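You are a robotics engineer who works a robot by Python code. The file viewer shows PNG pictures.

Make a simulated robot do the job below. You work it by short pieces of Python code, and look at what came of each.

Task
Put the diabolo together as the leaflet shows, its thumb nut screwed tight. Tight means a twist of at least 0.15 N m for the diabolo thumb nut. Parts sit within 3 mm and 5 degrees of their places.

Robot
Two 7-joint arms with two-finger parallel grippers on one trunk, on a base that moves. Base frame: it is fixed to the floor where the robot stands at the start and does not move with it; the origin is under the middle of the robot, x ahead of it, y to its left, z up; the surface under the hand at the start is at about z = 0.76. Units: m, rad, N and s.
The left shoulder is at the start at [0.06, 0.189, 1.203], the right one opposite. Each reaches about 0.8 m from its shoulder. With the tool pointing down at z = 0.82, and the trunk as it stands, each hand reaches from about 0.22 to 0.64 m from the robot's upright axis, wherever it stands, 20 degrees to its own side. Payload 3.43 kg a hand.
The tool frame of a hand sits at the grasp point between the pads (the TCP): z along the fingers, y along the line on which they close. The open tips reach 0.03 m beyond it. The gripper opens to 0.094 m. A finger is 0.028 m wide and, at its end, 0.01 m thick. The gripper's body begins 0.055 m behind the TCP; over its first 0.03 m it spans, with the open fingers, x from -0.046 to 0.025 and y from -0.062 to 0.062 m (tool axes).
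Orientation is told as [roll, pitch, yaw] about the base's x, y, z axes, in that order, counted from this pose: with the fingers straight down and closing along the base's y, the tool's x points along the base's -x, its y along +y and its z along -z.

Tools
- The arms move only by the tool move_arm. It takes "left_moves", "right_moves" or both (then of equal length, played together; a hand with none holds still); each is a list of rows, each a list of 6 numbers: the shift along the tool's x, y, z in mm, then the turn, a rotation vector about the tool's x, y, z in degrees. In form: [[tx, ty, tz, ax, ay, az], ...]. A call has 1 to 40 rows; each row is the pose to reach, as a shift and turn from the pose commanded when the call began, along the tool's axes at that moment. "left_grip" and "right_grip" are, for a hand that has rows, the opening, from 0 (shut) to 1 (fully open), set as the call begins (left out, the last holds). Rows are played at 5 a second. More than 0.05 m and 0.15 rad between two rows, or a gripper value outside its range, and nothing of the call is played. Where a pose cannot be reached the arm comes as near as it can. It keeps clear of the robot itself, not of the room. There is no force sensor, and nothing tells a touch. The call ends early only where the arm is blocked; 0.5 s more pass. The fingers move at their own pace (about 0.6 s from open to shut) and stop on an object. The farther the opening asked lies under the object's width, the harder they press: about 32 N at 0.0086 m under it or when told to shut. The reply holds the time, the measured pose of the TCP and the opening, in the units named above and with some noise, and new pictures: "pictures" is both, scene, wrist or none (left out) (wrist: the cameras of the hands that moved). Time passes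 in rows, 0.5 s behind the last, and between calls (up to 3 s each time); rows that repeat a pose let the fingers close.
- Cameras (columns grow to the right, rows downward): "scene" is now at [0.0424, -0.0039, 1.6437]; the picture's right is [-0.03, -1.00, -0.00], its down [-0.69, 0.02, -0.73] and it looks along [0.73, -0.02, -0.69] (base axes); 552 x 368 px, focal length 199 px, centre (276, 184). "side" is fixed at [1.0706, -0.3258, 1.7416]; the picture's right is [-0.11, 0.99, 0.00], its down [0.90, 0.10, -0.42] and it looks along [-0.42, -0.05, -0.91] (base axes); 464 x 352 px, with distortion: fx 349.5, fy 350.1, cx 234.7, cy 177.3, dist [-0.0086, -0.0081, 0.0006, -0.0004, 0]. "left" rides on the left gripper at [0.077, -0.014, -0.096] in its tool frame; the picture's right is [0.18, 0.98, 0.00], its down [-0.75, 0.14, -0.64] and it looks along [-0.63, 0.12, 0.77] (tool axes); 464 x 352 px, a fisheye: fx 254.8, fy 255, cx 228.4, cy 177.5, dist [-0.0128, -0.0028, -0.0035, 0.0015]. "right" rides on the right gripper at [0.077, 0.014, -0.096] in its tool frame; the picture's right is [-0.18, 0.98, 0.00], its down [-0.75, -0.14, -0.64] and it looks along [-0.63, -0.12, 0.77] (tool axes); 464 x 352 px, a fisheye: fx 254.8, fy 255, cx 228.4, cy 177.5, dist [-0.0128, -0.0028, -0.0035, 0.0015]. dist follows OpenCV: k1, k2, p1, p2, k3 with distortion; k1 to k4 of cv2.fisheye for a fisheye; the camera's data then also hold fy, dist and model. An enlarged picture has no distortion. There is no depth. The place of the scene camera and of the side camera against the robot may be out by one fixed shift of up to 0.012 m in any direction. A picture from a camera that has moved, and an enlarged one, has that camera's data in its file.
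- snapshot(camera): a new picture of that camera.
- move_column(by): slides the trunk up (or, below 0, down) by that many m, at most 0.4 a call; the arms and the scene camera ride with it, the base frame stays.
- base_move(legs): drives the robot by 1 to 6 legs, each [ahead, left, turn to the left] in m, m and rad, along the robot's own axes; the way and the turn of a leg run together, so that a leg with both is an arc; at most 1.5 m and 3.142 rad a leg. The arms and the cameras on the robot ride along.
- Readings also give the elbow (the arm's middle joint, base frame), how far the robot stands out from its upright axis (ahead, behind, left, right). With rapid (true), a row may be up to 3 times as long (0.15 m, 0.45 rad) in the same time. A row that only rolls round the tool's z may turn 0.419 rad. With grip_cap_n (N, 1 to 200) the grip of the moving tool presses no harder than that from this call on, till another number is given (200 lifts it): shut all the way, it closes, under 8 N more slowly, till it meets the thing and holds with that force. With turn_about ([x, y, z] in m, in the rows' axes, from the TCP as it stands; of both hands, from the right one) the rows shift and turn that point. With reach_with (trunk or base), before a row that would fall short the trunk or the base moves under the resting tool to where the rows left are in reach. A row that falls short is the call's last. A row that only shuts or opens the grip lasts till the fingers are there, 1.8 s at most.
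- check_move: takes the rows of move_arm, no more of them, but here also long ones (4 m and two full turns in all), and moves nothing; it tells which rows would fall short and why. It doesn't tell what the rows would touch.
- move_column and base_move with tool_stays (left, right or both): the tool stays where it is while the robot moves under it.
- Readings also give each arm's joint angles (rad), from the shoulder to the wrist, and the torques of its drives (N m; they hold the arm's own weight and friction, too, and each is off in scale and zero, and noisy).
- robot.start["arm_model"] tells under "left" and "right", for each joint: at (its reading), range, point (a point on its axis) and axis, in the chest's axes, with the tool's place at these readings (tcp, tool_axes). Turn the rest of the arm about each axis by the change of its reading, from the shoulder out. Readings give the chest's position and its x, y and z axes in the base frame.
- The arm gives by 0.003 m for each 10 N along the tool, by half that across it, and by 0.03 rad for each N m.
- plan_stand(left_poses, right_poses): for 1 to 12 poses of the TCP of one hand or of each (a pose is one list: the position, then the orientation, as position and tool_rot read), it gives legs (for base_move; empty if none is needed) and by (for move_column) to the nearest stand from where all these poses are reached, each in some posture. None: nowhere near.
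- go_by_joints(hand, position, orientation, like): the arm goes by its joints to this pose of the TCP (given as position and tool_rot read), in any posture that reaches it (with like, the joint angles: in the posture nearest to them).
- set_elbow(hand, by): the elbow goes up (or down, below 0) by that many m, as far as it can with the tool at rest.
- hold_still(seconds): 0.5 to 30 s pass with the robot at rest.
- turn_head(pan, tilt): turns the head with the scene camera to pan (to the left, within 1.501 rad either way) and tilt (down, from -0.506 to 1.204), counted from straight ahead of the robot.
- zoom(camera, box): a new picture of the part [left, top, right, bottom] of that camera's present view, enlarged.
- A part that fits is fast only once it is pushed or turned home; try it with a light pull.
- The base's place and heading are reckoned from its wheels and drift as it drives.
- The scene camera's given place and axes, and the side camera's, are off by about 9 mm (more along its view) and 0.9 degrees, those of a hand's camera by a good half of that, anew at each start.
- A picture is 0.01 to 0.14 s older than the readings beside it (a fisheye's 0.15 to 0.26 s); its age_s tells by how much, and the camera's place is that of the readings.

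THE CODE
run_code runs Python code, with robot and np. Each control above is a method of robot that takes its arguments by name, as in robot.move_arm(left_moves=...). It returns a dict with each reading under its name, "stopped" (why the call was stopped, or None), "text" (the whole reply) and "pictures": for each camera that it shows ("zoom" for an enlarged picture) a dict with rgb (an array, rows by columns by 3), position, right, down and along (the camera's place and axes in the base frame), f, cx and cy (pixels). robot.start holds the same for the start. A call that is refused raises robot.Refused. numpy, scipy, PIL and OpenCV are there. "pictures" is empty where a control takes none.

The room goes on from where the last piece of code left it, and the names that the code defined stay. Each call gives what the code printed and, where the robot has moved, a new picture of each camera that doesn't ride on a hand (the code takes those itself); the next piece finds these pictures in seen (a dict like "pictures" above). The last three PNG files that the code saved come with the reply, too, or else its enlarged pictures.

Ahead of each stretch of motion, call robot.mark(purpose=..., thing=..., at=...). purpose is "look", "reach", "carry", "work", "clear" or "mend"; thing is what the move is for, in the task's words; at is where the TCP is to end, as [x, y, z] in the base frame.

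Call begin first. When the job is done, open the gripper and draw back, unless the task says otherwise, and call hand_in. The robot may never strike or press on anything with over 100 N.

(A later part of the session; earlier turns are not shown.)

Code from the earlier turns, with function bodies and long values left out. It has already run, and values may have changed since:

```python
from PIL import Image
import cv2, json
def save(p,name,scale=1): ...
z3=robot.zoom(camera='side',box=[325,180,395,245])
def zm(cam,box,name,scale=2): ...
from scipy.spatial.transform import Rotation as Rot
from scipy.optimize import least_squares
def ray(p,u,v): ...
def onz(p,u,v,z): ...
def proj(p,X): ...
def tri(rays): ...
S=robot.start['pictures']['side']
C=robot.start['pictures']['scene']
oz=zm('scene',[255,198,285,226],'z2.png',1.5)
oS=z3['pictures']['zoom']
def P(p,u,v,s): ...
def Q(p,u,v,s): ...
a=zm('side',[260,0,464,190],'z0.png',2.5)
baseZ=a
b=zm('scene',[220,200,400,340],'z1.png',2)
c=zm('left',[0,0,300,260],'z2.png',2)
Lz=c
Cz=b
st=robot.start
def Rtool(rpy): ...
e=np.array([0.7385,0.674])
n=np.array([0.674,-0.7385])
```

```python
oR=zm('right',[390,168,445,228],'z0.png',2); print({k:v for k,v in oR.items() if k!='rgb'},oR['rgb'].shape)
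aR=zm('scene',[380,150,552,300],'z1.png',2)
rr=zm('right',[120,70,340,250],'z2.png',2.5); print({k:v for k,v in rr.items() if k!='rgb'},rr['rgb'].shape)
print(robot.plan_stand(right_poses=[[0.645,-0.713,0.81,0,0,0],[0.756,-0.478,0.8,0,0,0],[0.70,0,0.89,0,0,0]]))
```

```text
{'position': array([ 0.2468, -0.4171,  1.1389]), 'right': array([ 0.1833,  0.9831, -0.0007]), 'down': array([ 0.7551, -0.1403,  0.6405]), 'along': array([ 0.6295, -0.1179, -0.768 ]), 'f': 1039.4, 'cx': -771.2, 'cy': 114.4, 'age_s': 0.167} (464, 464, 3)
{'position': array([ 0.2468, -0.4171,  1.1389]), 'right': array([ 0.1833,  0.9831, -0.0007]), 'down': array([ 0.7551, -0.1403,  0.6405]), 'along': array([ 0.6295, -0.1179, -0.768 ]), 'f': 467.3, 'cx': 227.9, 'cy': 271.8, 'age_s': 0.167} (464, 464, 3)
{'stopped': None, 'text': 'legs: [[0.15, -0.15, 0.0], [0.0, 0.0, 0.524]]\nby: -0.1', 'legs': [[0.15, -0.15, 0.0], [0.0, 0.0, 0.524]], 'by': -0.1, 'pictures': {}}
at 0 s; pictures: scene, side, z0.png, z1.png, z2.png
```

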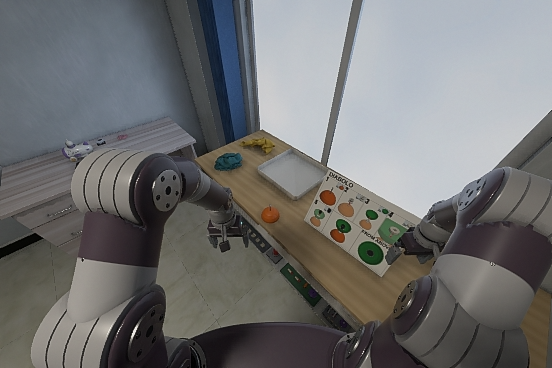

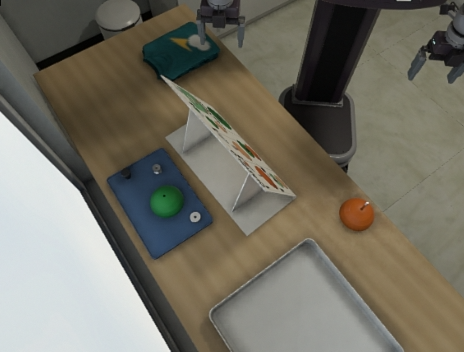

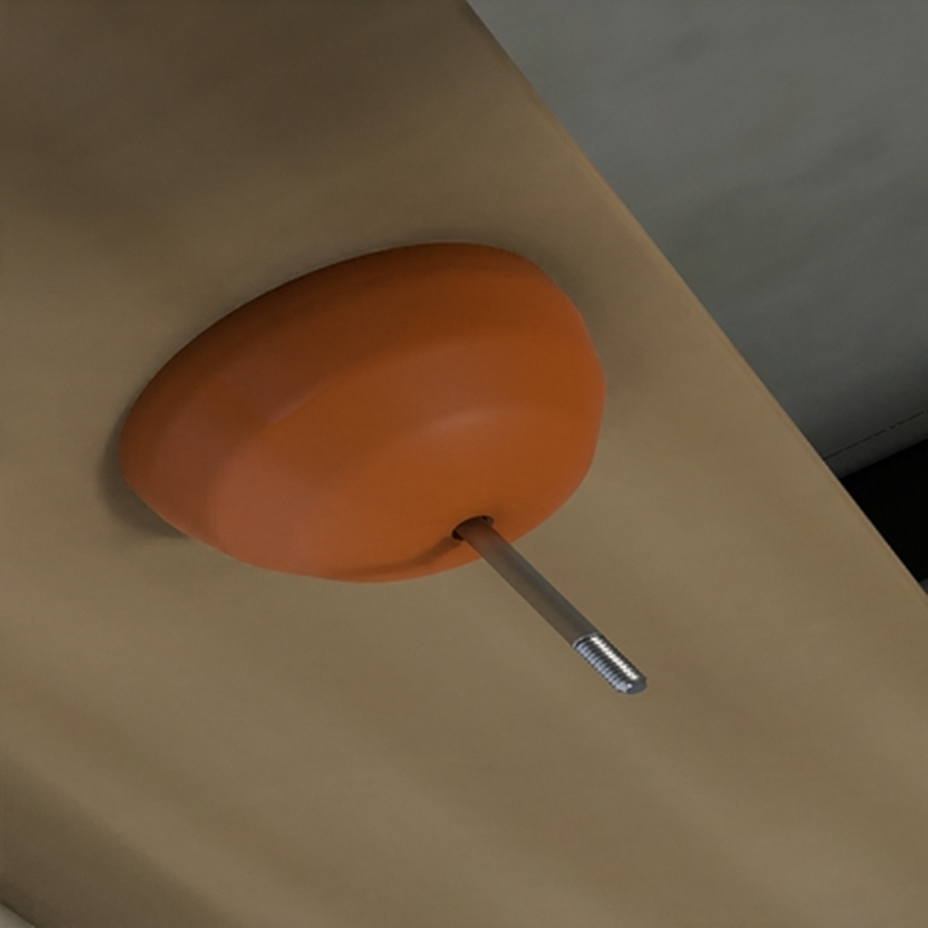

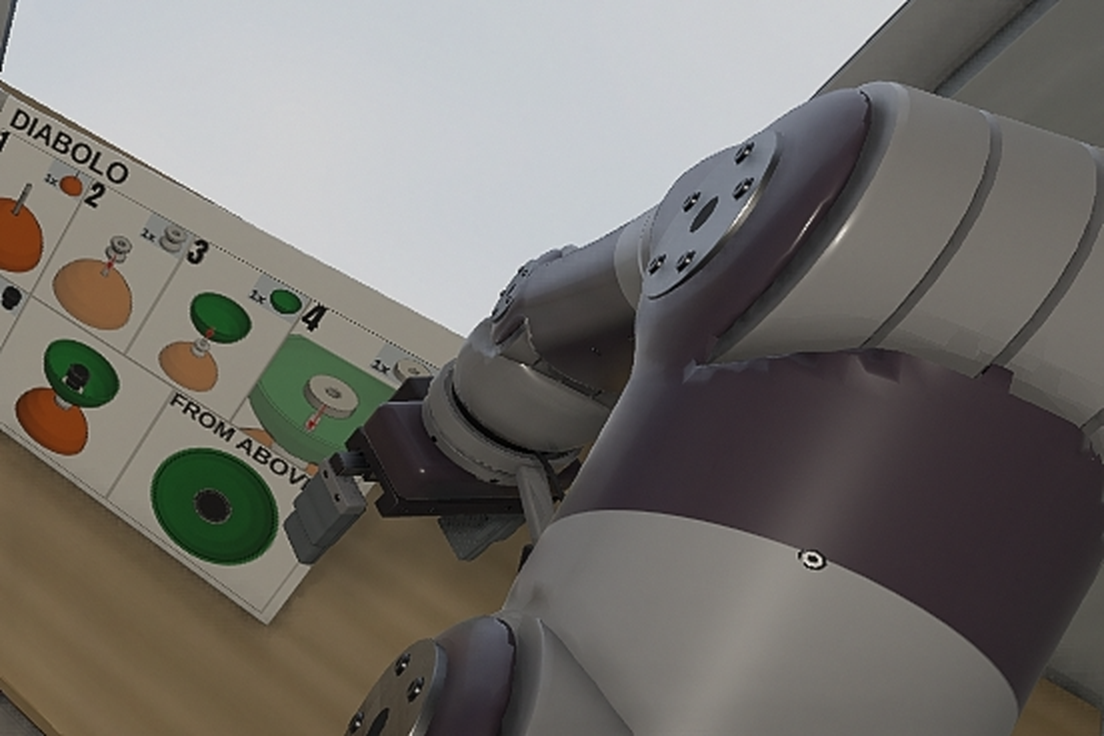

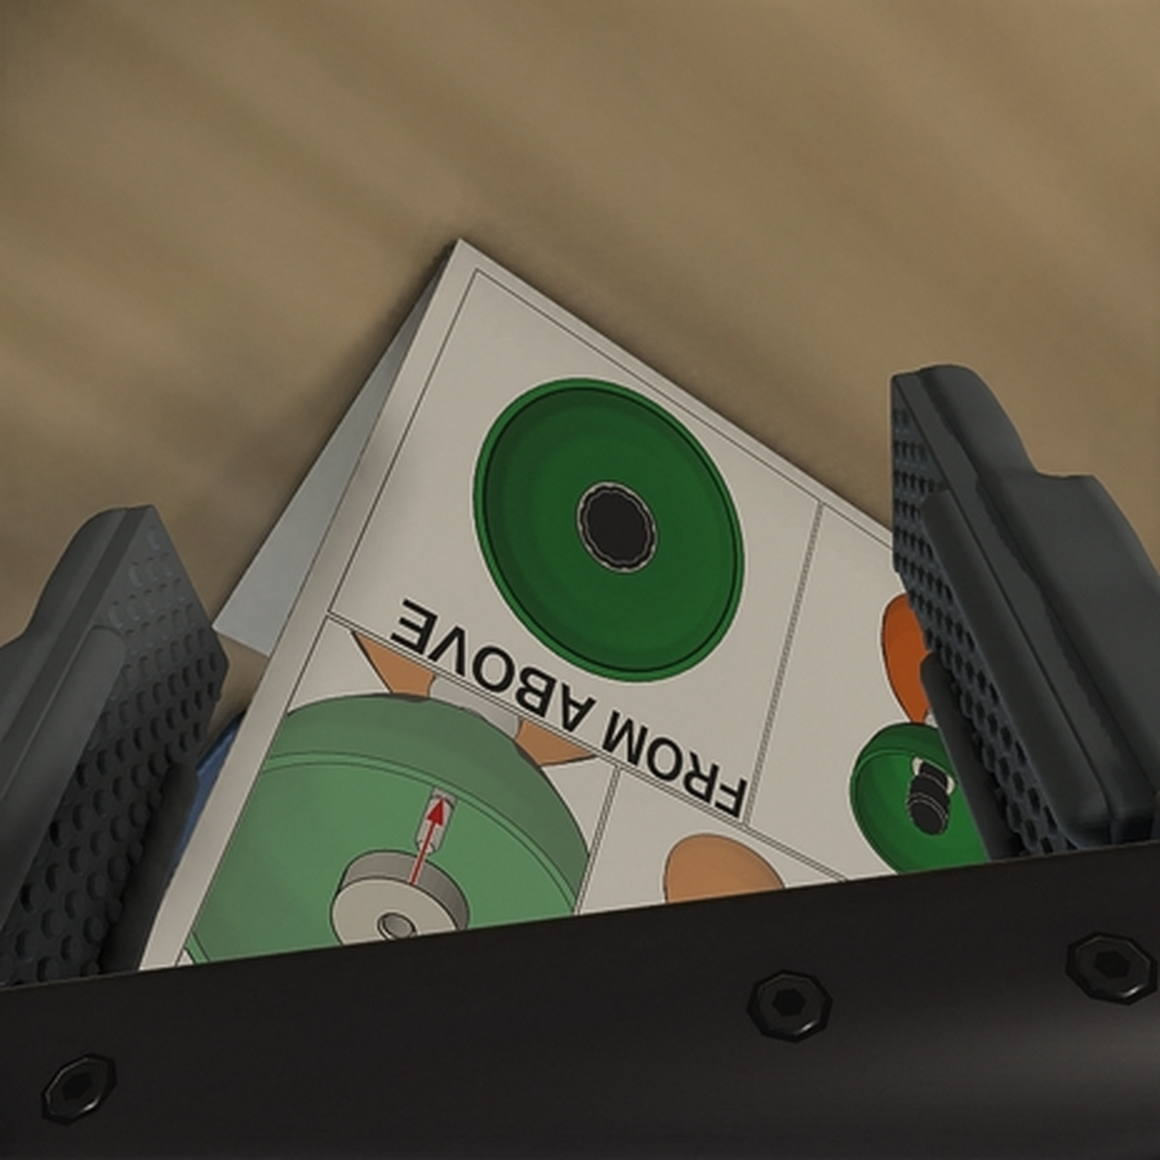

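```python
import matplotlib
matplotlib.use('Agg')
import matplotlib.pyplot as plt
def rays(p,uv):
    uv=np.asarray(uv,float); assert p.get('model') is None
    d=np.outer((uv[:,0]-p['cx'])/p['f'],p['right'])+np.outer((uv[:,1]-p['cy'])/p['f'],p['down'])+np.array(p['along'])
    return np.array(p['position']),d/np.linalg.norm(d,axis=1)[:,None]
def mask_orange(rgb):
    x=rgb.astype(float); return (x[...,0]-x[...,1])/(x[...,0]+8)
def outline(score,th,openk=0):
    s=cv2.resize(cv2.GaussianBlur(score.astype(np.float32),(0,0),0.8),None,fx=4,fy=4,interpolation=cv2.INTER_CUBIC)
    m=(s>th).astype(np.uint8)
    if openk: m=cv2.morphologyEx(m,cv2.MORPH_OPEN,cv2.getStructuringElement(cv2.MORPH_ELLIPSE,(openk,openk)))
    cs,_=cv2.findContours(m,cv2.RETR_EXTERNAL,cv2.CHAIN_APPROX_NONE); c=max(cs,key=cv2.contourArea)[:,0,:]
    return (c+.5)/4
print('tip R+S',tri([Q(oR,634,684,2),Q(oS,409,186,1.5)]),'R+C',tri([Q(oR,634,684,2),Q(oz,416,124,1.5)]))
print('base R+S',tri([Q(oR,473,528,2),Q(oS,361,237,1.5)]),'R+C',tri([Q(oR,473,528,2),Q(oz,420,241,1.5)]))
fig,ax=plt.subplots(figsize=(11,8))
zs=np.linspace(0.75,0.82,141)
for nm,p,tip,base in [('R',oR,(317,342),(236.5,264)),('C',oz,(416/1.5,124/1.5),(280,241/1.5)),('S',oS,(409/1.5,186/1.5),(361/1.5,237/1.5))]:
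    c=outline(mask_orange(p['rgb']),0.38,81)
    zb=0.812
    B=onz(p,*base,zb)
    o,d=ray(p,*tip); t=((B[:2]-o[:2])@d[:2])/(d[:2]@d[:2]); T=o+t*d
    print(nm,B,T)
    o,d=rays(p,c)
    r=[np.min(np.linalg.norm((o+d*((z-o[2])/d[:,2])[:,None])[:,:2]-B[:2],axis=1)) for z in zs]
    ax.plot(np.array(r)*1000,(zs-zb)*1000,label=nm)
ax.set_aspect('equal');ax.grid();ax.legend();ax.set_xticks(range(0,60,5));ax.set_yticks(range(-60,10,5));fig.savefig('z0.png')
```

```text
Traceback (most recent call last):
  File "code9", line 1, in <module>
    import matplotlib
ModuleNotFoundError: No module named 'matplotlib'
at 0 s; pictures: none, as the robot has not moved
```

```python
def rays(p,uv):
    uv=np.asarray(uv,float); assert p.get('model') is None
    d=np.outer((uv[:,0]-p['cx'])/p['f'],p['right'])+np.outer((uv[:,1]-p['cy'])/p['f'],p['down'])+np.array(p['along'])
    return np.array(p['position']),d/np.linalg.norm(d,axis=1)[:,None]
def mask_orange(rgb):
    x=rgb.astype(float); return (x[...,0]-x[...,1])/(x[...,0]+8)
def outline(score,th,openk=0):
    s=cv2.resize(cv2.GaussianBlur(score.astype(np.float32),(0,0),0.8),None,fx=4,fy=4,interpolation=cv2.INTER_CUBIC)
    m=(s>th).astype(np.uint8)
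    if openk: m=cv2.morphologyEx(m,cv2.MORPH_OPEN,cv2.getStructuringElement(cv2.MORPH_ELLIPSE,(openk,openk)))
    cs,_=cv2.findContours(m,cv2.RETR_EXTERNAL,cv2.CHAIN_APPROX_NONE); c=max(cs,key=cv2.contourArea)[:,0,:]
    return (c+.5)/4
print('tip R+S',tri([Q(oR,634,684,2),Q(oS,409,186,1.5)]),'R+C',tri([Q(oR,634,684,2),Q(oz,416,124,1.5)]))
print('base R+S',tri([Q(oR,473,528,2),Q(oS,361,237,1.5)]),'R+C',tri([Q(oR,473,528,2),Q(oz,420,241,1.5)]))
zs=np.arange(0.752,0.8161,0.002);tab=[]
for nm,p,tip,base in [('R',oR,(317,342),(236.5,264)),('C',oz,(416/1.5,124/1.5),(280,241/1.5)),('S',oS,(409/1.5,186/1.5),(361/1.5,237/1.5))]:
    c=outline(mask_orange(p['rgb']),0.33,81)
    zb=0.812
    B=onz(p,*base,zb)
    o,d=ray(p,*tip); t=((B[:2]-o[:2])@d[:2])/(d[:2]@d[:2]); T=o+t*d
    print(nm,B,T)
    o,d=rays(p,c)
    tab.append([np.min(np.linalg.norm((o+d*((z-o[2])/d[:,2])[:,None])[:,:2]-B[:2],axis=1)) for z in zs])
    im=p['rgb'].copy(); 
    for u,v in c[::8]: im[int(v),int(u)]=(0,255,255)
    Image.fromarray(im).save(f'o{nm}.png')
print(np.round(np.c_[zs-zb,np.array(tab).T]*1000,1))
```

```text
tip R+S (array([ 0.6978, -0.0087,  0.8526]), [0.005110119853085955, 0.005110119853085898]) R+C (array([0.7331, 0.0123, 0.8341]), [0.004705866516318347, 0.004705866516318437])
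base R+S (array([ 0.6987, -0.0091,  0.8058]), [0.005000186660913716, 0.005000186660913596]) R+C (array([0.7337, 0.0119, 0.7841]), [0.004298837425263516, 0.004298837425263608])
R [ 0.6894 -0.0233  0.812 ] [ 0.6888 -0.0226  0.8574]
C [0.7163 0.0101 0.812 ] [0.7163 0.0101 0.8604]
S [ 0.6984 -0.0065  0.812 ] [ 0.6982 -0.0067  0.8607]
[[-60.   27.2  42.1  44.8]
 [-58.   30.1  43.5  45.7]
 [-56.   33.   44.9  45.8]
 [-54.   35.9  46.3  44.7]
 [-52.   38.8  47.7  43.6]
 [-50.   41.8  49.1  42.5]
 [-48.   44.7  50.   41.4]
 [-46.   47.2  50.   40.4]
 [-44.   47.   49.7  39.3]
 [-42.   46.9  49.6  38.2]
 [-40.   46.7  49.3  37.1]
 [-38.   46.4  49.   36. ]
 [-36.   45.9  48.4  34.9]
 [-34.   45.1  47.4  33.8]
 [-32.   44.4  45.7  32.7]
 [-30.   43.6  44.   31.6]
 [-28.   42.8  42.4  30.6]
 [-26.   42.1  40.7  29.5]
 [-24.   41.3  39.   28.4]
 [-22.   40.1  37.4  27.3]
 [-20.   38.5  35.7  26.2]
 [-18.   36.8  34.   25.1]
 [-16.   35.2  32.4  24. ]
 [-14.   33.5  30.7  22.9]
 [-12.   30.6  29.   21.9]
 [-10.   27.   27.4  20.8]
 [ -8.   23.3  25.7  19.7]
 [ -6.   19.6  24.   18.6]
 [ -4.   15.9  22.4  17.5]
 [ -2.   12.3  20.7  16.4]
 [  0.    8.6  19.1  15.3]
 [  2.    4.9  17.4  14.2]
 [  4.    1.4  15.7  13.2]]
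at 0 s; pictures: oR.png, oC.png, oS.png
```

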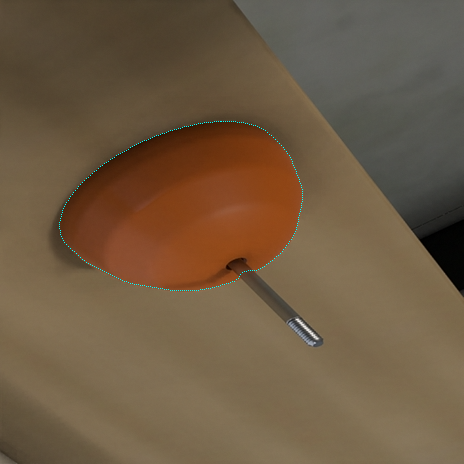

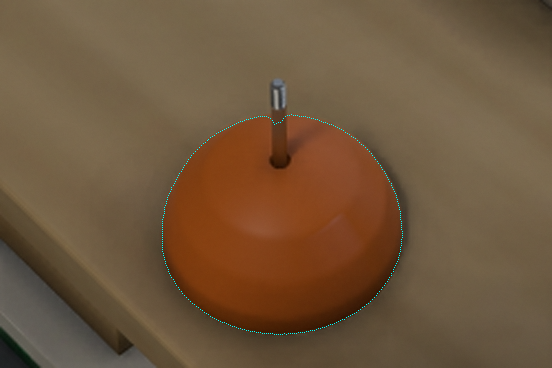

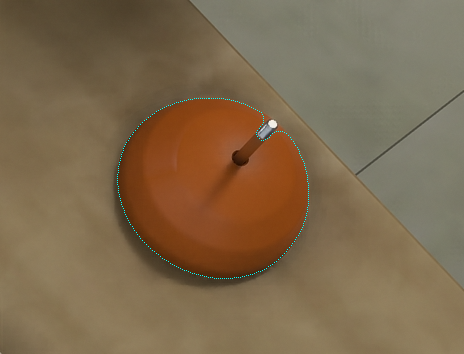

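```python
def montage(ims,name,cols=2):
    h=max(i.shape[0] for i in ims); w=max(i.shape[1] for i in ims); rows=(len(ims)+cols-1)//cols
    M=np.zeros((rows*h,cols*w,3),np.uint8)
    for k,i in enumerate(ims): M[(k//cols)*h:(k//cols)*h+i.shape[0],(k%cols)*w:(k%cols)*w+i.shape[1]]=i
    Image.fromarray(M).save(name)
def Z(cam,box): return robot.zoom(camera=cam,box=[int(round(x)) for x in box])['pictures']['zoom']
def up(p,s): return cv2.resize(np.ascontiguousarray(p['rgb']),None,fx=s,fy=s,interpolation=cv2.INTER_CUBIC)
sL=Z('side',[398,45,464,95]); sR=Z('side',[190,10,256,60]); cL=Z('scene',[198,216,258,256]); cR=Z('scene',[375,235,435,275])
save(sL,'z0.png',2);save(sR,'z1.png',2); montage([up(cL,1.5),up(cR,1.5)],'z2.png',1)
```

```text
at 0 s; pictures: z0.png, z1.png, z2.png
```

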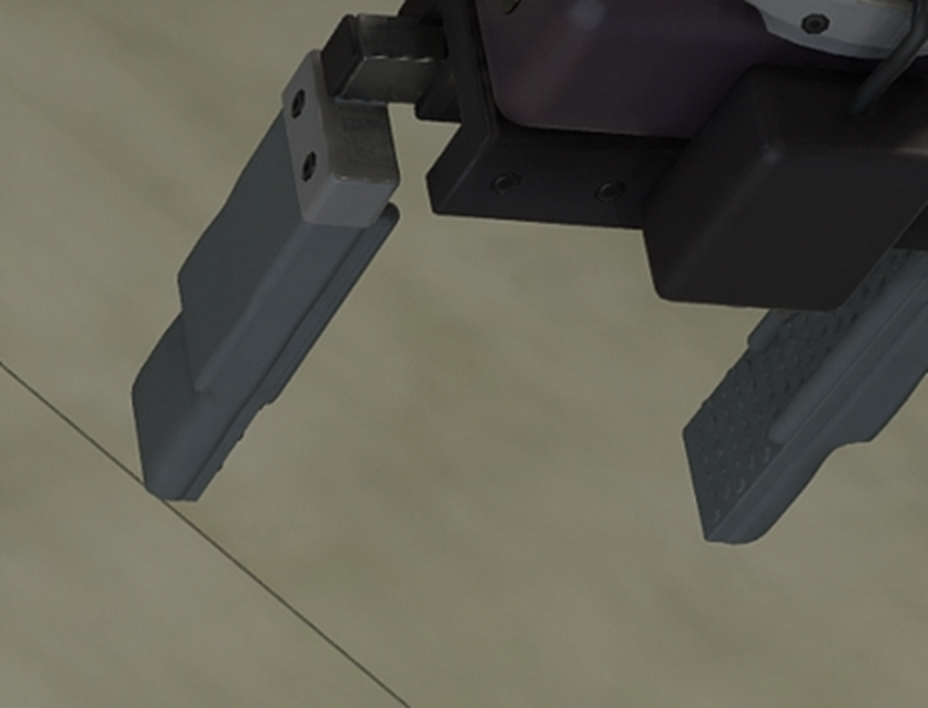

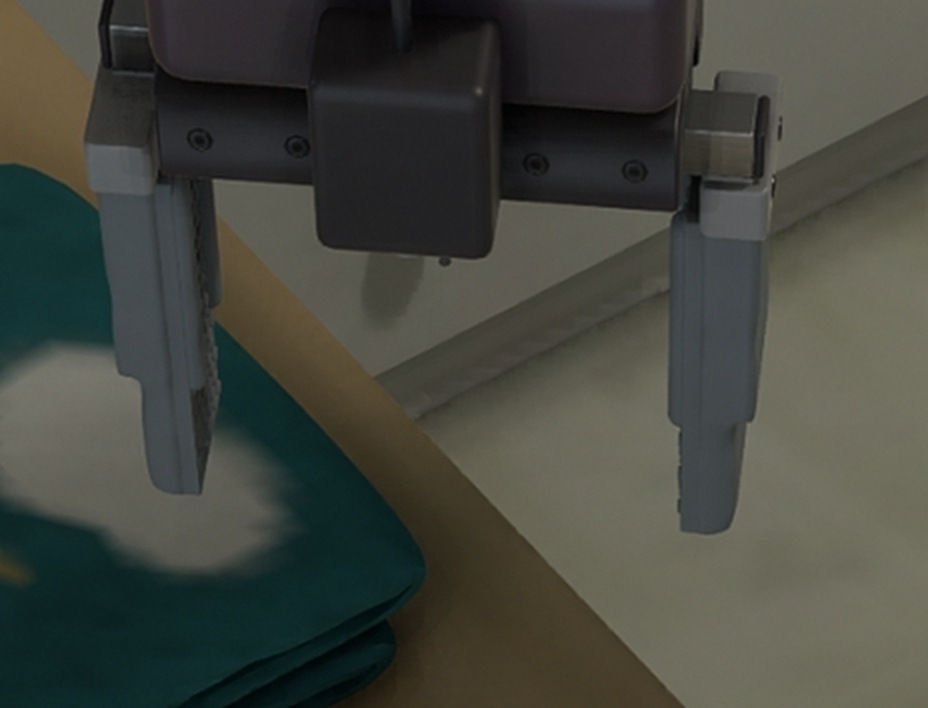

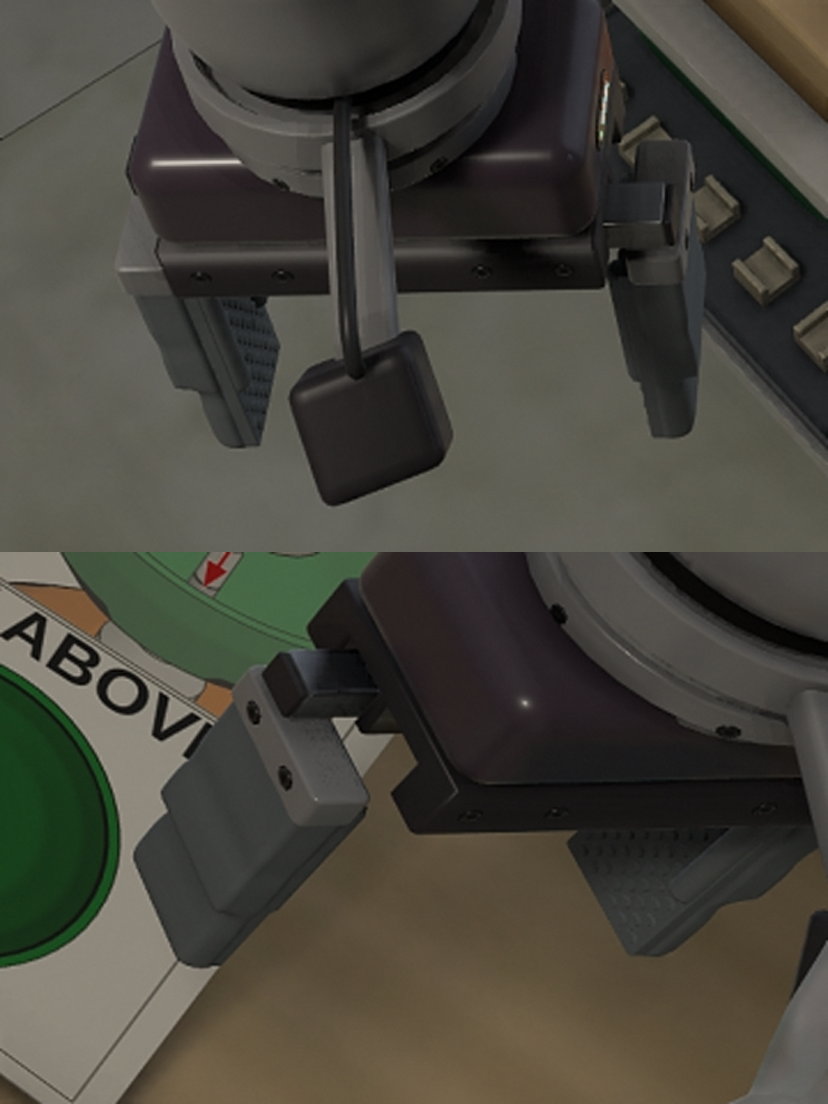

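```python
ll=Z('left',[120,80,350,280]); save(ll,'z0.png',2.5)
sLeaf=Z('side',[236,160,316,250]); save(sLeaf,'z1.png',2.5)
cLeaf=Z('scene',[280,160,370,228]); save(cLeaf,'z2.png',2)
```

```text
at 0 s; pictures: z0.png, z1.png, z2.png
```

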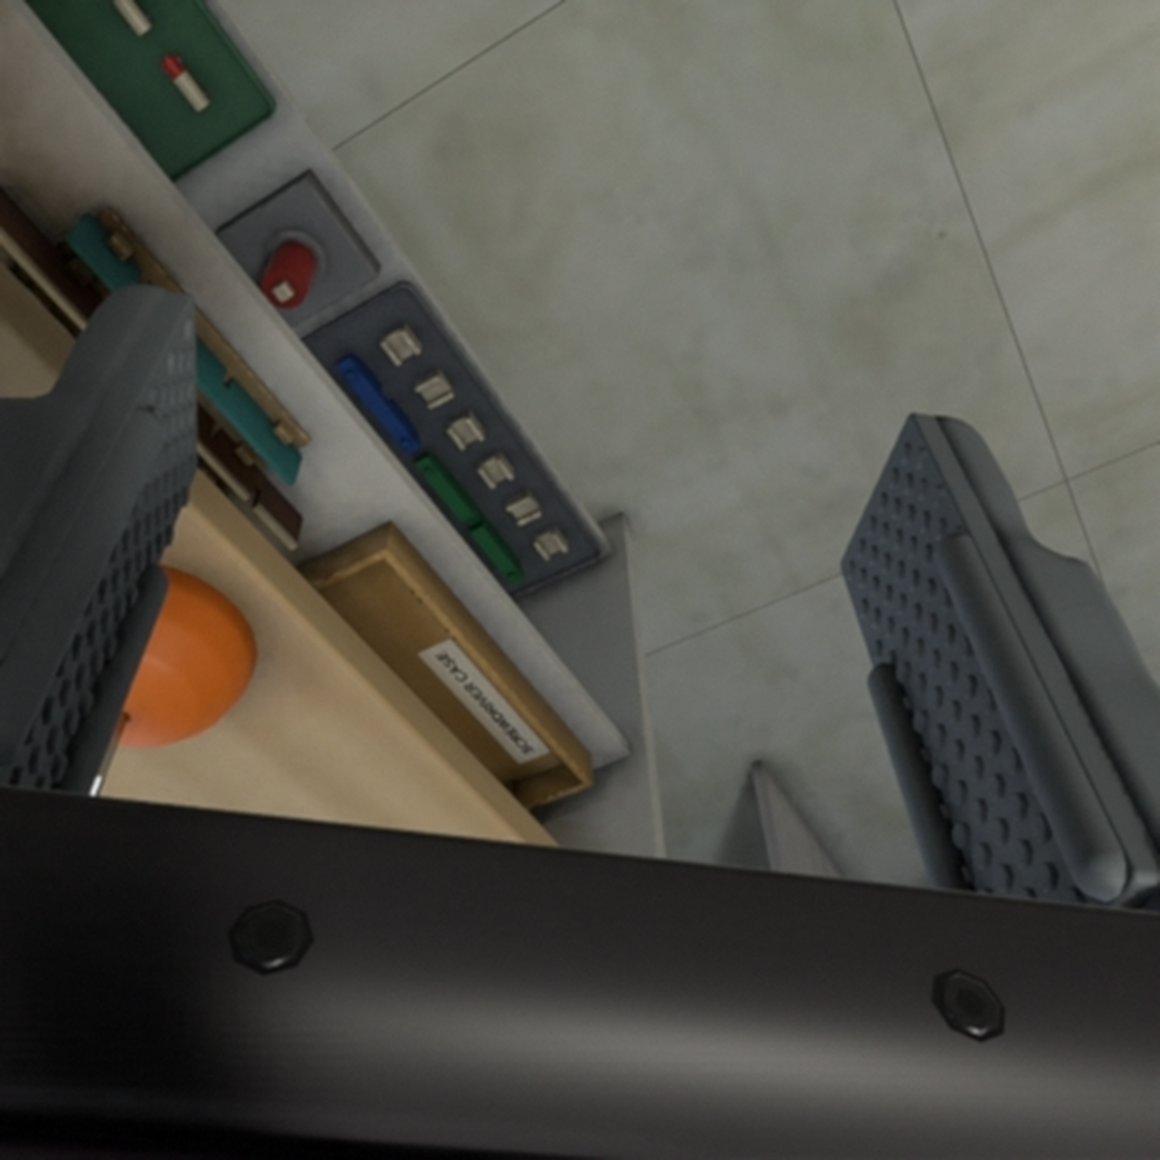

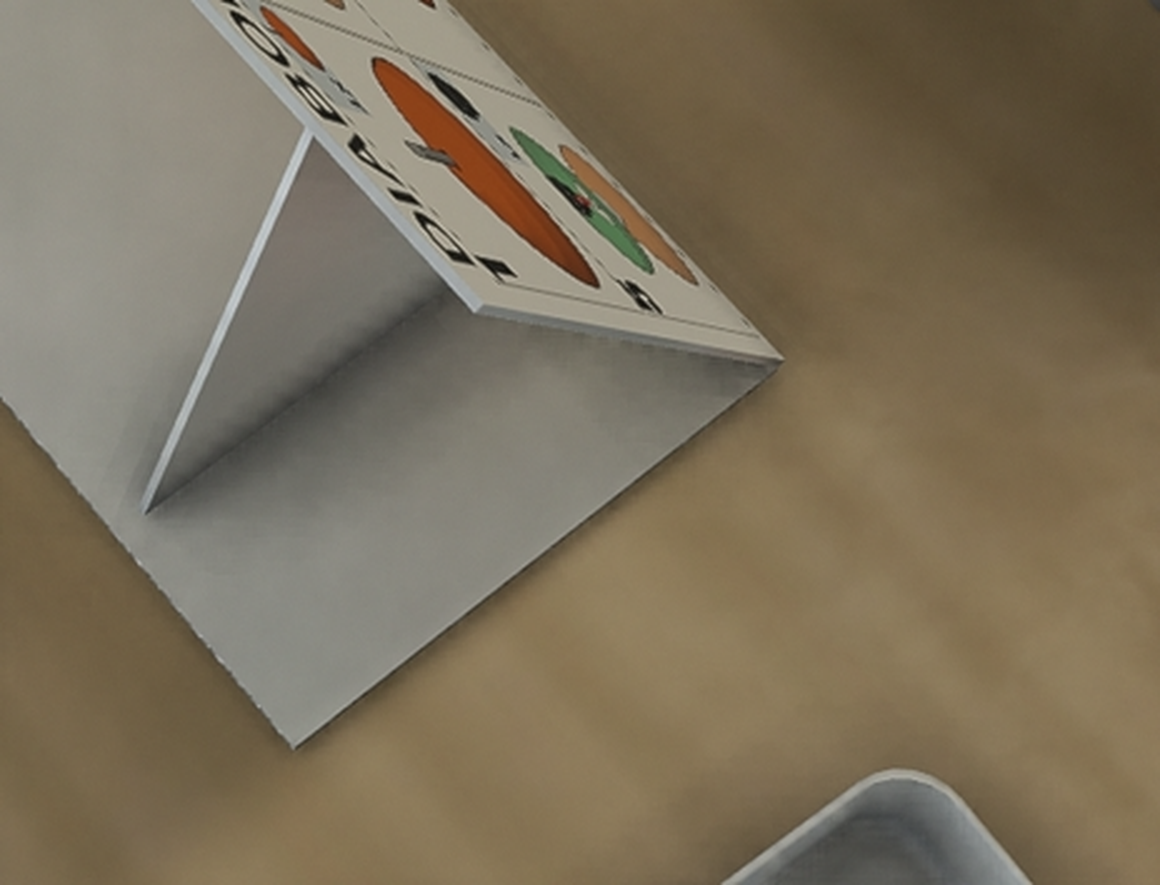

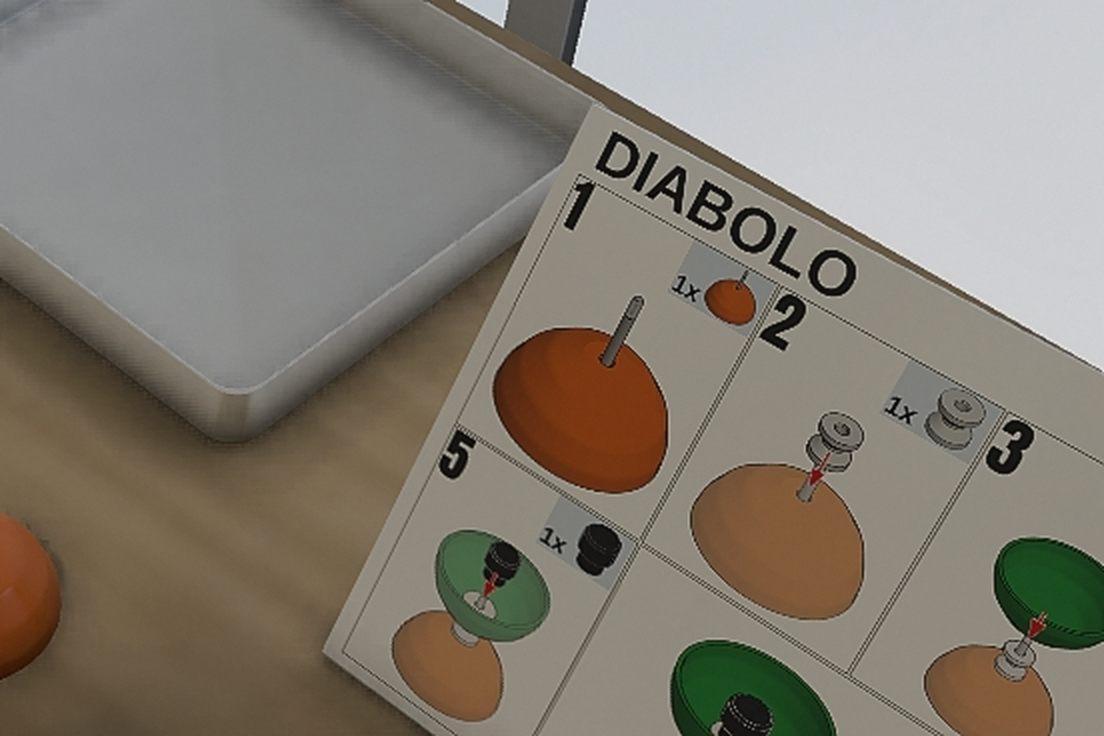

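```python
def corr(p,c):
    A=np.array([p['right'],p['down'],p['along']]).T
    q=dict(p); A2=A@Rot.from_rotvec(c[:3]).as_matrix()
    q['position']=np.array(p['position'])+A@c[3:6]; q['right'],q['down'],q['along']=A2.T
    return q
def pose(r,h): return np.array(r[h+'_position'],float),Rtool(r[h+'_tool_rot'])
PL=pose(st,'left');PR=pose(st,'right')
def T(P,x,y,z): return P[0]+P[1]@np.array([x,y,z])
w=0.0125
obs=[ # cam,pic,u,v,scale,point
('side',sL,197,499,2,T(PL,-w,-.047,.03)),('side',sL,706,541,2,T(PL,-w,.047,.03)),('side',sL,683,434,2,T(PL,w,.047,.03)),
('side',sR,200,493,2,T(PR,-w,-.047,.03)),('side',sR,681,530,2,T(PR,-w,.047,.03)),
('scene',cL,258,446,1.5,T(PL,w,.047,.03)),('scene',cR,630,403,1.5,T(PR,w,-.047,.03)),('scene',cR,568,293,1.5,T(PR,-w,-.047,.03)),
('right',rr,152,506,2.5,T(PR,w,-.047,.03)),('right',rr,229,665,2.5,T(PR,-w,-.047,.03)),('right',rr,891,376,2.5,T(PR,w,.047,.03)),('right',rr,893,570,2.5,T(PR,-w,.047,.03)),
('left',ll,195,300,2.5,T(PL,w,-.047,.03)),('left',ll,912,413,2.5,T(PL,w,.047,.03)),('left',ll,840,566,2.5,T(PL,-w,.047,.03)),
('right',oR,634,684,2,'tip'),('side',oS,409,186,1.5,'tip'),('scene',oz,416,124,1.5,'tip'),
('right',oR,473,528,2,'base'),('side',oS,361,237,1.5,'base'),('scene',oz,420,241,1.5,'base'),
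('side',sLeaf,784,358,2.5,'BL'),('scene',cLeaf,324,651,2,'BL'),('left',Lz,495,742,2,'BL'),
('side',sLeaf,483,305,2.5,'TL'),('scene',cLeaf,592,102,2,'TL'),
('scene',Cz,926,405,2,'BR'),('right',rr,459,239,2.5,'BR'),
('right',rr,213,628,2.5,'sA'),('side',S,497,412,3,'sA'),
('side',sLeaf,900,772,2.5,'tray'),('scene',cLeaf,234,392,2,'tray'),
('scene',Cz,397,373,2,'g1'),('left',ll,272,108,2.5,'g1'),('scene',Cz,571,560,2,'g2'),('left',Lz,582,490,2,'g2'),
('scene',Cz,371,338,2,'g3'),('left',ll,309,170,2.5,'g3'),('scene',Cz,303,236,2,'g4'),('left',ll,401,345,2.5,'g4'),
('scene',Cz,868,279,2,'fa'),('right',rr,617,527,2.5,'fa'),
]
cams=['side','scene','left','right']
names=sorted({o[5] for o in obs if isinstance(o[5],str)})
X0=np.array([tri([Q(*o[1:5]) for o in obs if isinstance(o[5],str) and o[5]==nm])[0] for nm in names])
sig={'side':(0.009,0.008),'scene':(0.009,0.008),'left':(0.005,0.003),'right':(0.005,0.003)}
def res(x):
    cs=dict(zip(cams,x[:24].reshape(4,6))); Xs=dict(zip(names,x[24:].reshape(-1,3))); r=[]
    for cam,p,u,v,s,pt in obs:
        o,d=Q(corr(p,cs[cam]),u,v,s); X=Xs[pt] if isinstance(pt,str) else pt
        sg=0.0007 if isinstance(pt,str) else 0.001
        if isinstance(pt,str) and pt[0]=='g': sg=0.003
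        r+=list(np.cross(X-o,d)/sg)
    for c_ in cams: r+=list(cs[c_][:3]/sig[c_][0])+list(cs[c_][3:]/sig[c_][1])
    r+=[(Xs['BL'][2]-Xs['BR'][2])/0.0005,(Xs['sA'][2]-Xs['BR'][2]+0.002)/0.002]+[(Xs['g1'][2]-Xs[k][2])/0.005 for k in ('g2','g3','g4')]+list((Xs['tip']-Xs['base'])[:2]/0.0003)
    return np.array(r)
sol=least_squares(res,np.r_[np.zeros(24),X0.ravel()])
CC=dict(zip(cams,sol.x[:24].reshape(4,6))); XX=dict(zip(names,sol.x[24:].reshape(-1,3)))
print(sol.cost,CC)
for k,v in XX.items(): print(k,v,'a,d',round(v[:2]@e,4),round(v[:2]@n,4))
rr_=res(sol.x)
print([round(float(np.linalg.norm(rr_[3*i:3*i+3])),1) for i in range(len(obs))])
zt=XX['BL'][2]-0.004
Sc=corr(S,CC['side'])
for nm,(u,v) in dict(e1=(560,15),e2=(1000,470),e3=(1390,880),f1=(103,225),f2=(590,1050),nut=(381,528),spool=(473,514),green=(501,607),washer=(585,653)).items():
    X=onz(Sc,u/3,v/3,zt);print(nm,X,round(X[:2]@e,4),round(X[:2]@n,4))
for u,v in [(170,0),(500,330),(830,640)]:
    X=onz(corr(Cz,CC['scene']),u/2,v/2,zt);print('edge C',X,X[:2]@e,X[:2]@n)
X=onz(Sc,483/3,225/3,XX['TL'][2]);print('TR',X,X[:2]@e,X[:2]@n)
```

```text
29.19188821024486 {'side': array([0.0042, 0.0046, 0.0096, 0.0023, 0.0047, 0.0025]), 'scene': array([-0.0094,  0.0081, -0.0025,  0.0029,  0.005 ,  0.0081]), 'left': array([ 0.0036, -0.0031, -0.0014,  0.0005, -0.0031, -0.0055]), 'right': array([-0.0014,  0.0096,  0.0066,  0.0011, -0.0028, -0.0074])}
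BL [ 0.6627 -0.1779  0.767 ] a,d 0.3695 0.578
BR [ 0.3634 -0.4691  0.7669] a,d -0.0478 0.5914
TL [ 0.7667 -0.2837  1.0275] a,d 0.375 0.7263
base [ 0.7007 -0.001   0.8093] a,d 0.5168 0.473
fa [ 0.4449 -0.4335  0.8209] a,d 0.0364 0.6201
g1 [ 0.688  -0.072   0.0683] a,d 0.4595 0.5169
g2 [ 0.4388 -0.2909  0.0682] a,d 0.128 0.5105
g3 [ 0.7409 -0.0349  0.0685] a,d 0.5236 0.5252
g4 [0.9131 0.0719 0.0684] a,d 0.7228 0.5623
sA [ 0.4971 -0.6054  0.7653] a,d -0.0409 0.7821
tip [ 0.7006 -0.0009  0.8568] a,d 0.5168 0.4729
tray [ 0.7997 -0.1469  0.8055] a,d 0.4916 0.6475
[1.1, 0.8, 0.3, 1.1, 1.2, 1.0, 0.6, 0.9, 0.9, 0.8, 1.2, 1.8, 0.4, 0.6, 1.2, 0.8, 1.2, 0.7, 0.5, 1.1, 1.1, 0.9, 1.5, 0.8, 0.1, 0.1, 0.4, 0.4, 0.5, 0.6, 2.0, 2.0, 0.4, 0.4, 0.8, 0.8, 0.2, 0.2, 0.1, 0.1, 0.3, 0.3]
e1 [-0.1275 -0.6367  0.763 ] -0.5233 0.3842
e2 [ 0.5135 -0.064   0.763 ] 0.3361 0.3934
e3 [0.8974 0.2761 0.763 ] 0.8488 0.401
f1 [ 0.2832 -1.1252  0.763 ] -0.5493 1.0218
f2 [ 1.1008 -0.416   0.763 ] 0.5325 1.0492
nut [ 0.6448 -0.7     0.763 ] 0.0044 0.9515
spool [ 0.6196 -0.6087  0.763 ] 0.0473 0.8671
green [ 0.7183 -0.5612  0.763 ] 0.1522 0.8986
washer [ 0.7574 -0.4711  0.763 ] 0.2419 0.8584
edge C [0.817  0.1894 0.763 ] 0.731070449965196 0.4107913895503212
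edge C [ 0.4359 -0.1323  0.763 ] 0.23275517842880974 0.3914805827979587
edge C [ 0.2087 -0.3377  0.763 ] -0.07351512960622657 0.39009414862251046
TR [ 0.4663 -0.5765  1.0275] -0.04421525420354035 0.7400134784047033
at 0 s; pictures: none, as the robot has not moved
```

```python
AM=robot.start['arm_model']
def fk(h,q):
    m=AM[h]; Rm=np.eye(3); t=np.zeros(3); pts=[]
    for i in range(7):
        p=np.array(m['point'][i]); ax=np.array(m['axis'][i]); ax=ax/np.linalg.norm(ax)
        pts.append(Rm@p+t)
        Ri=Rot.from_rotvec(ax*(q[i]-m['at'][i])).as_matrix()
        t=Rm@(p-Ri@p)+t; Rm=Rm@Ri
    return Rm@np.array(m['tcp'])+t, Rm@np.array(m['tool_axes']).T, np.array(pts)
def ik(h,p,R,chest,q0,wq=0.002):
    cp,cR=chest; pl=cR.T@(p-cp); Rl=cR.T@R; rg=np.array(AM[h]['range'])
    def f(q):
        a,b,_=fk(h,q); return np.r_[a-pl,0.2*Rot.from_matrix(b@Rl.T).as_rotvec(),wq*(q-q0)]
    s=least_squares(f,np.clip(q0,rg[:,0]+1e-3,rg[:,1]-1e-3),bounds=(rg[:,0],rg[:,1]))
    return s.x,np.linalg.norm(s.fun[:6])
def chest_of(r): return np.array(r['chest position']),np.array(r['chest axes']).T
def ad(a,d,z): return np.r_[a*e+d*n,z]
HD=0.728
def Rz(a): return Rot.from_euler('z',a).as_matrix()
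ch=(ad(0.02,0.225,1.2),Rz(HD))
qR=np.array(st['right_joint angles']); qL=np.array(st['left_joint angles'])
for nm,p in dict(spool=ad(.047,.867,.805),green=ad(.152,.899,.812),washer=ad(.242,.858,.797),nut=ad(.004,.9515,.81),nutup=ad(.004,.9515,1.1),axle=ad(.517,.473,.85),axleup=ad(.517,.473,1.0)).items():
    q,er=ik('right',p,Rtool([0,0,HD]),ch,qR); pts=fk('right',q)[2]@ch[1].T+ch[0]
    A=XX['TL'];B=X; seg=np.linspace(pts[3],pts[5],30); u_=(B-A)/np.linalg.norm(B-A)
    cl=np.min(np.linalg.norm(np.cross(seg-A,u_),axis=1))
    print(nm,q,round(er,4),'forearm line to leaflet top',round(cl,3))
rs=[robot.snapshot(camera='side') for _ in range(6)]
print(rs[0].keys())
for k in ('time','right_position','right_tool_rot','right_joint angles','right_joint torques','right_gripper_width'):
    if k in rs[0]: print(k,np.array([r[k] for r in rs]))
```

```text
spool [ 1.6242  1.1121  0.4648  1.0956 -0.0031  0.4698 -1.6213] 0.0001 forearm line to leaflet top 0.098
green [ 1.4049  1.2281  0.3447  0.962  -0.002   0.6075 -1.4031] 0.0001 forearm line to leaflet top 0.116
washer [ 1.2027  1.2118  0.392   1.0027 -0.0017  0.536  -1.2011] 0.0001 forearm line to leaflet top 0.087
nut [ 1.6932  1.5227  0.096   0.6677 -0.0018  0.8552 -1.6919] 0.0001 forearm line to leaflet top 0.109
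nutup [ 1.6926  0.9195 -0.2111  1.3588 -0.0016  0.9599 -1.6917] 0.0256 forearm line to leaflet top 0.317
axle [ 0.1222  0.9362  0.5164  1.2132  0.002   0.477  -0.1239] 0.0 forearm line to leaflet top 0.25
axleup [ 0.1224  0.5704  0.4679  1.3834  0.0013  0.721  -0.1233] 0.0 forearm line to leaflet top 0.306
dict_keys(['stopped', 'text', 'taken', 'pictures'])
at 0 s; pictures: none, as the robot has not moved
```

```python
from scipy.spatial.transform import Slerp
LAST=dict(robot.start); LOG=[]
def upd(r):
    global LAST
    if 'left_position' in r: LAST=r; LOG.append({k:v for k,v in r.items() if k not in('pictures',)})
    return r
def show(r=None,hs=('left','right')):
    r=r or LAST
    print('t',r['time'],'stopped',r['stopped'],'base',r['robot x, y, heading'],'chest z',r['chest position'][2])
    for h in hs:
        p=np.array(r[h+'_position'])
        print(' ',h,p,'ad',np.array([p[:2]@e,p[:2]@n]),'rot',r[h+'_tool_rot'],'w',r[h+'_gripper_width'],'\n     q',r[h+'_joint angles'],'tq',r[h+'_joint torques'])
def path(P0,wps,v=0.2,wv=0.65,blend=0.04,N=None,ease=True):
    """smooth path through waypoints [(p,R),..] from pose P0; returns list of poses, one per row"""
    Ps=[P0]+list(wps); ps=np.array([p for p,_ in Ps]); Rs=Rot.from_matrix([R for _,R in Ps])
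    dur=[max(np.linalg.norm(ps[i+1]-ps[i])/v,(Rs[i+1]*Rs[i].inv()).magnitude()/wv,1e-4) for i in range(len(Ps)-1)]
    ts=np.r_[0,np.cumsum(dur)]; Tt=ts[-1]; sl=Slerp(ts,Rs)
    def at(t):
        hw=min(blend/v,t,Tt-t); tt=np.clip(t+np.linspace(-hw,hw,15),0,Tt)
        return np.array([np.interp(tt,ts,ps[:,k]).mean() for k in range(3)]),sl(tt).mean().as_matrix()
    ramp=min(0.4,Tt) if ease else 0
    n_=N or max(1,int(np.ceil((Tt+ramp)/0.2)))
    tot=n_*0.2; u=np.linspace(0,tot,400); ra=min(0.4,tot/2) if ease else 1e-6
    vel=np.minimum(1,np.minimum(u/ra,(tot-u)/ra))+1e-9; s=np.cumsum(vel); s=(s-s[0])/(s[-1]-s[0])*Tt
    return [at(min(Tt,np.interp(0.2*(k+1),u,s))) for k in range(n_)]
def torows(P0,poses):
    p0,R0=P0
    return [[float(x) for x in np.r_[R0.T@(p-p0)*1000,np.degrees(Rot.from_matrix(R0.T@R).as_rotvec())]] for p,R in poses]
def cur(h): return pose(LAST,h)
def go(h,wps,grip=None,P0=None,check=False,extra={},**kw):
    P0=P0 or cur(h); rows=torows(P0,path(P0,wps,**kw)); a={h+'_moves':rows}
    if check: return robot.check_move(**a)['text']
    if grip is not None: a[h+'_grip']=float(grip)
    return upd(robot.move_arm(**a,**extra))
def D(yaw): return Rtool([0,0,yaw])
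robot.mark(purpose='reach',thing='spool',at=[0.62,-0.61,0.81])
print(go('right',[(np.array([0.25,-0.47,1.11]),D(0))],check=True))
go('right',[(np.array([0.25,-0.47,1.11]),D(0))]); show()
tgt=ad(0.02,0.225,0)[:2]-np.array(LAST['robot x, y, heading'][:2]); th=HD-LAST['robot x, y, heading'][2]
V=np.array([[np.sin(th),-(1-np.cos(th))],[1-np.cos(th),np.sin(th)]])/th
leg=np.linalg.solve(V,tgt); print(tgt,leg)
r=upd(robot.base_move(legs=[[float(leg[0]),float(leg[1]),float(th)]])); show(); print(r['text'])
b_=np.array(r['robot x, y, heading']); print(b_[:2]@e,b_[:2]@n)
```

```text
every row is in reach
t 2.0 stopped None base [-0.0001, 0.0034, -0.001] chest z 1.2019
  left [0.3932 0.1306 1.0447] ad [0.3784 0.1686] rot [0.003, 0.002, 0.0] w 0.0939 
     q [-0.173, 0.267, 0.382, 1.939, -0.002, 0.553, 0.173] tq [-0.08, -9.97, -4.4, -4.04, -0.09, -0.04, 0.13]
  right [ 0.2483 -0.4693  1.1095] ad [-0.1329  0.5139] rot [0.002, 0.001, 0.0] w 0.0941 
     q [0.979, 0.051, 0.49, 1.803, 0.0, 0.798, -0.979] tq [0.3, -13.47, -5.45, -2.69, 0.04, 0.08, -0.1]
[ 0.1665 -0.1561] [ 0.1022 -0.2098]
t 4.4 stopped None base [0.1651, -0.15, 0.723] chest z 1.2024
  left [0.3717 0.2032 1.0431] ad [0.4115 0.1005] rot [0.0, 0.003, 0.724] w 0.0939 
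     q [-0.171, 0.265, 0.384, 1.941, 0.0, 0.552, 0.173] tq [-0.5, -9.56, -4.49, -4.36, -0.16, -0.05, 0.18]
  right [ 0.6617 -0.34    1.1106] ad [0.2595 0.6971] rot [-0.001, 0.001, 0.722] w 0.0941 
     q [0.977, 0.047, 0.49, 1.806, -0.002, 0.799, -0.977] tq [0.15, -12.56, -5.55, -2.91, 0.08, 0.08, -0.11]
time: 4.4
left_position: [0.3717, 0.2032, 1.0431]
left_tool_rot: [0.0, 0.003, 0.724]
left_gripper_width: 0.0939
left_joint angles: [-0.171, 0.265, 0.384, 1.941, 0.0, 0.552, 0.173]
left_joint torques: [-0.5, -9.56, -4.49, -4.36, -0.16, -0.05, 0.18]
left_elbow: [0.2292, 0.1133, 1.4618]
right_position: [0.6617, -0.34, 1.1106]
right_tool_rot: [-0.001, 0.001, 0.722]
right_gripper_width: 0.0941
right_joint angles: [0.977, 0.047, 0.49, 1.806, -0.002, 0.799, -0.977]
right_joint torques: [0.15, -12.56, -5.55, -2.91, 0.08, 0.08, -0.11]
right_elbow: [0.4469, -0.2847, 1.4808]
trunk travel left (down, up): [-0.775, 0.215]
robot x, y, heading: [0.1651, -0.15, 0.723]
stands out: [0.44, 0.23, 0.265, 0.53]
chest position: [0.1664, -0.1541, 1.2024]
chest axes: [[0.7492, 0.6623, -0.0003], [-0.6623, 0.7492, 0.0], [0.0002, 0.0002, 1.0]]
head pan, tilt: [-0.026, 0.757]
0.02082635 0.2220524
at 4 s; pictures: scene, side
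```

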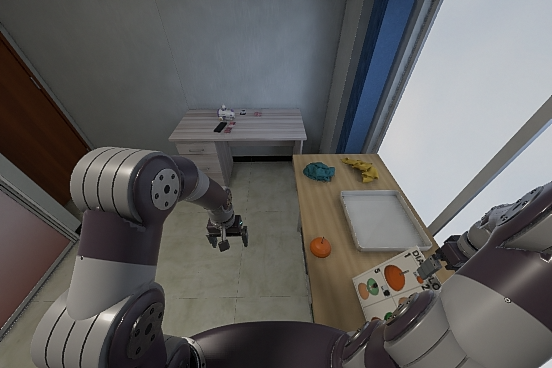

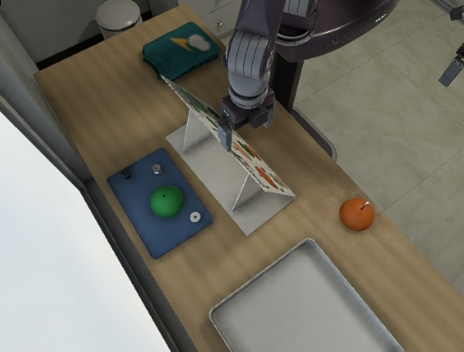

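```python
def snap(cam): return robot.snapshot(camera=cam)['pictures'][cam]
P1R=cur('right');P1L=cur('left')
r1=snap('right'); save(r1,'z0.png',2.5)
s1=Z('side',[205,85,291,160]); save(s1,'z1.png',2)
c1=Z('scene',[300,228,342,262]); save(c1,'z2.png',1.5)
```

```text
at 4 s; pictures: z0.png, z1.png, z2.png
```

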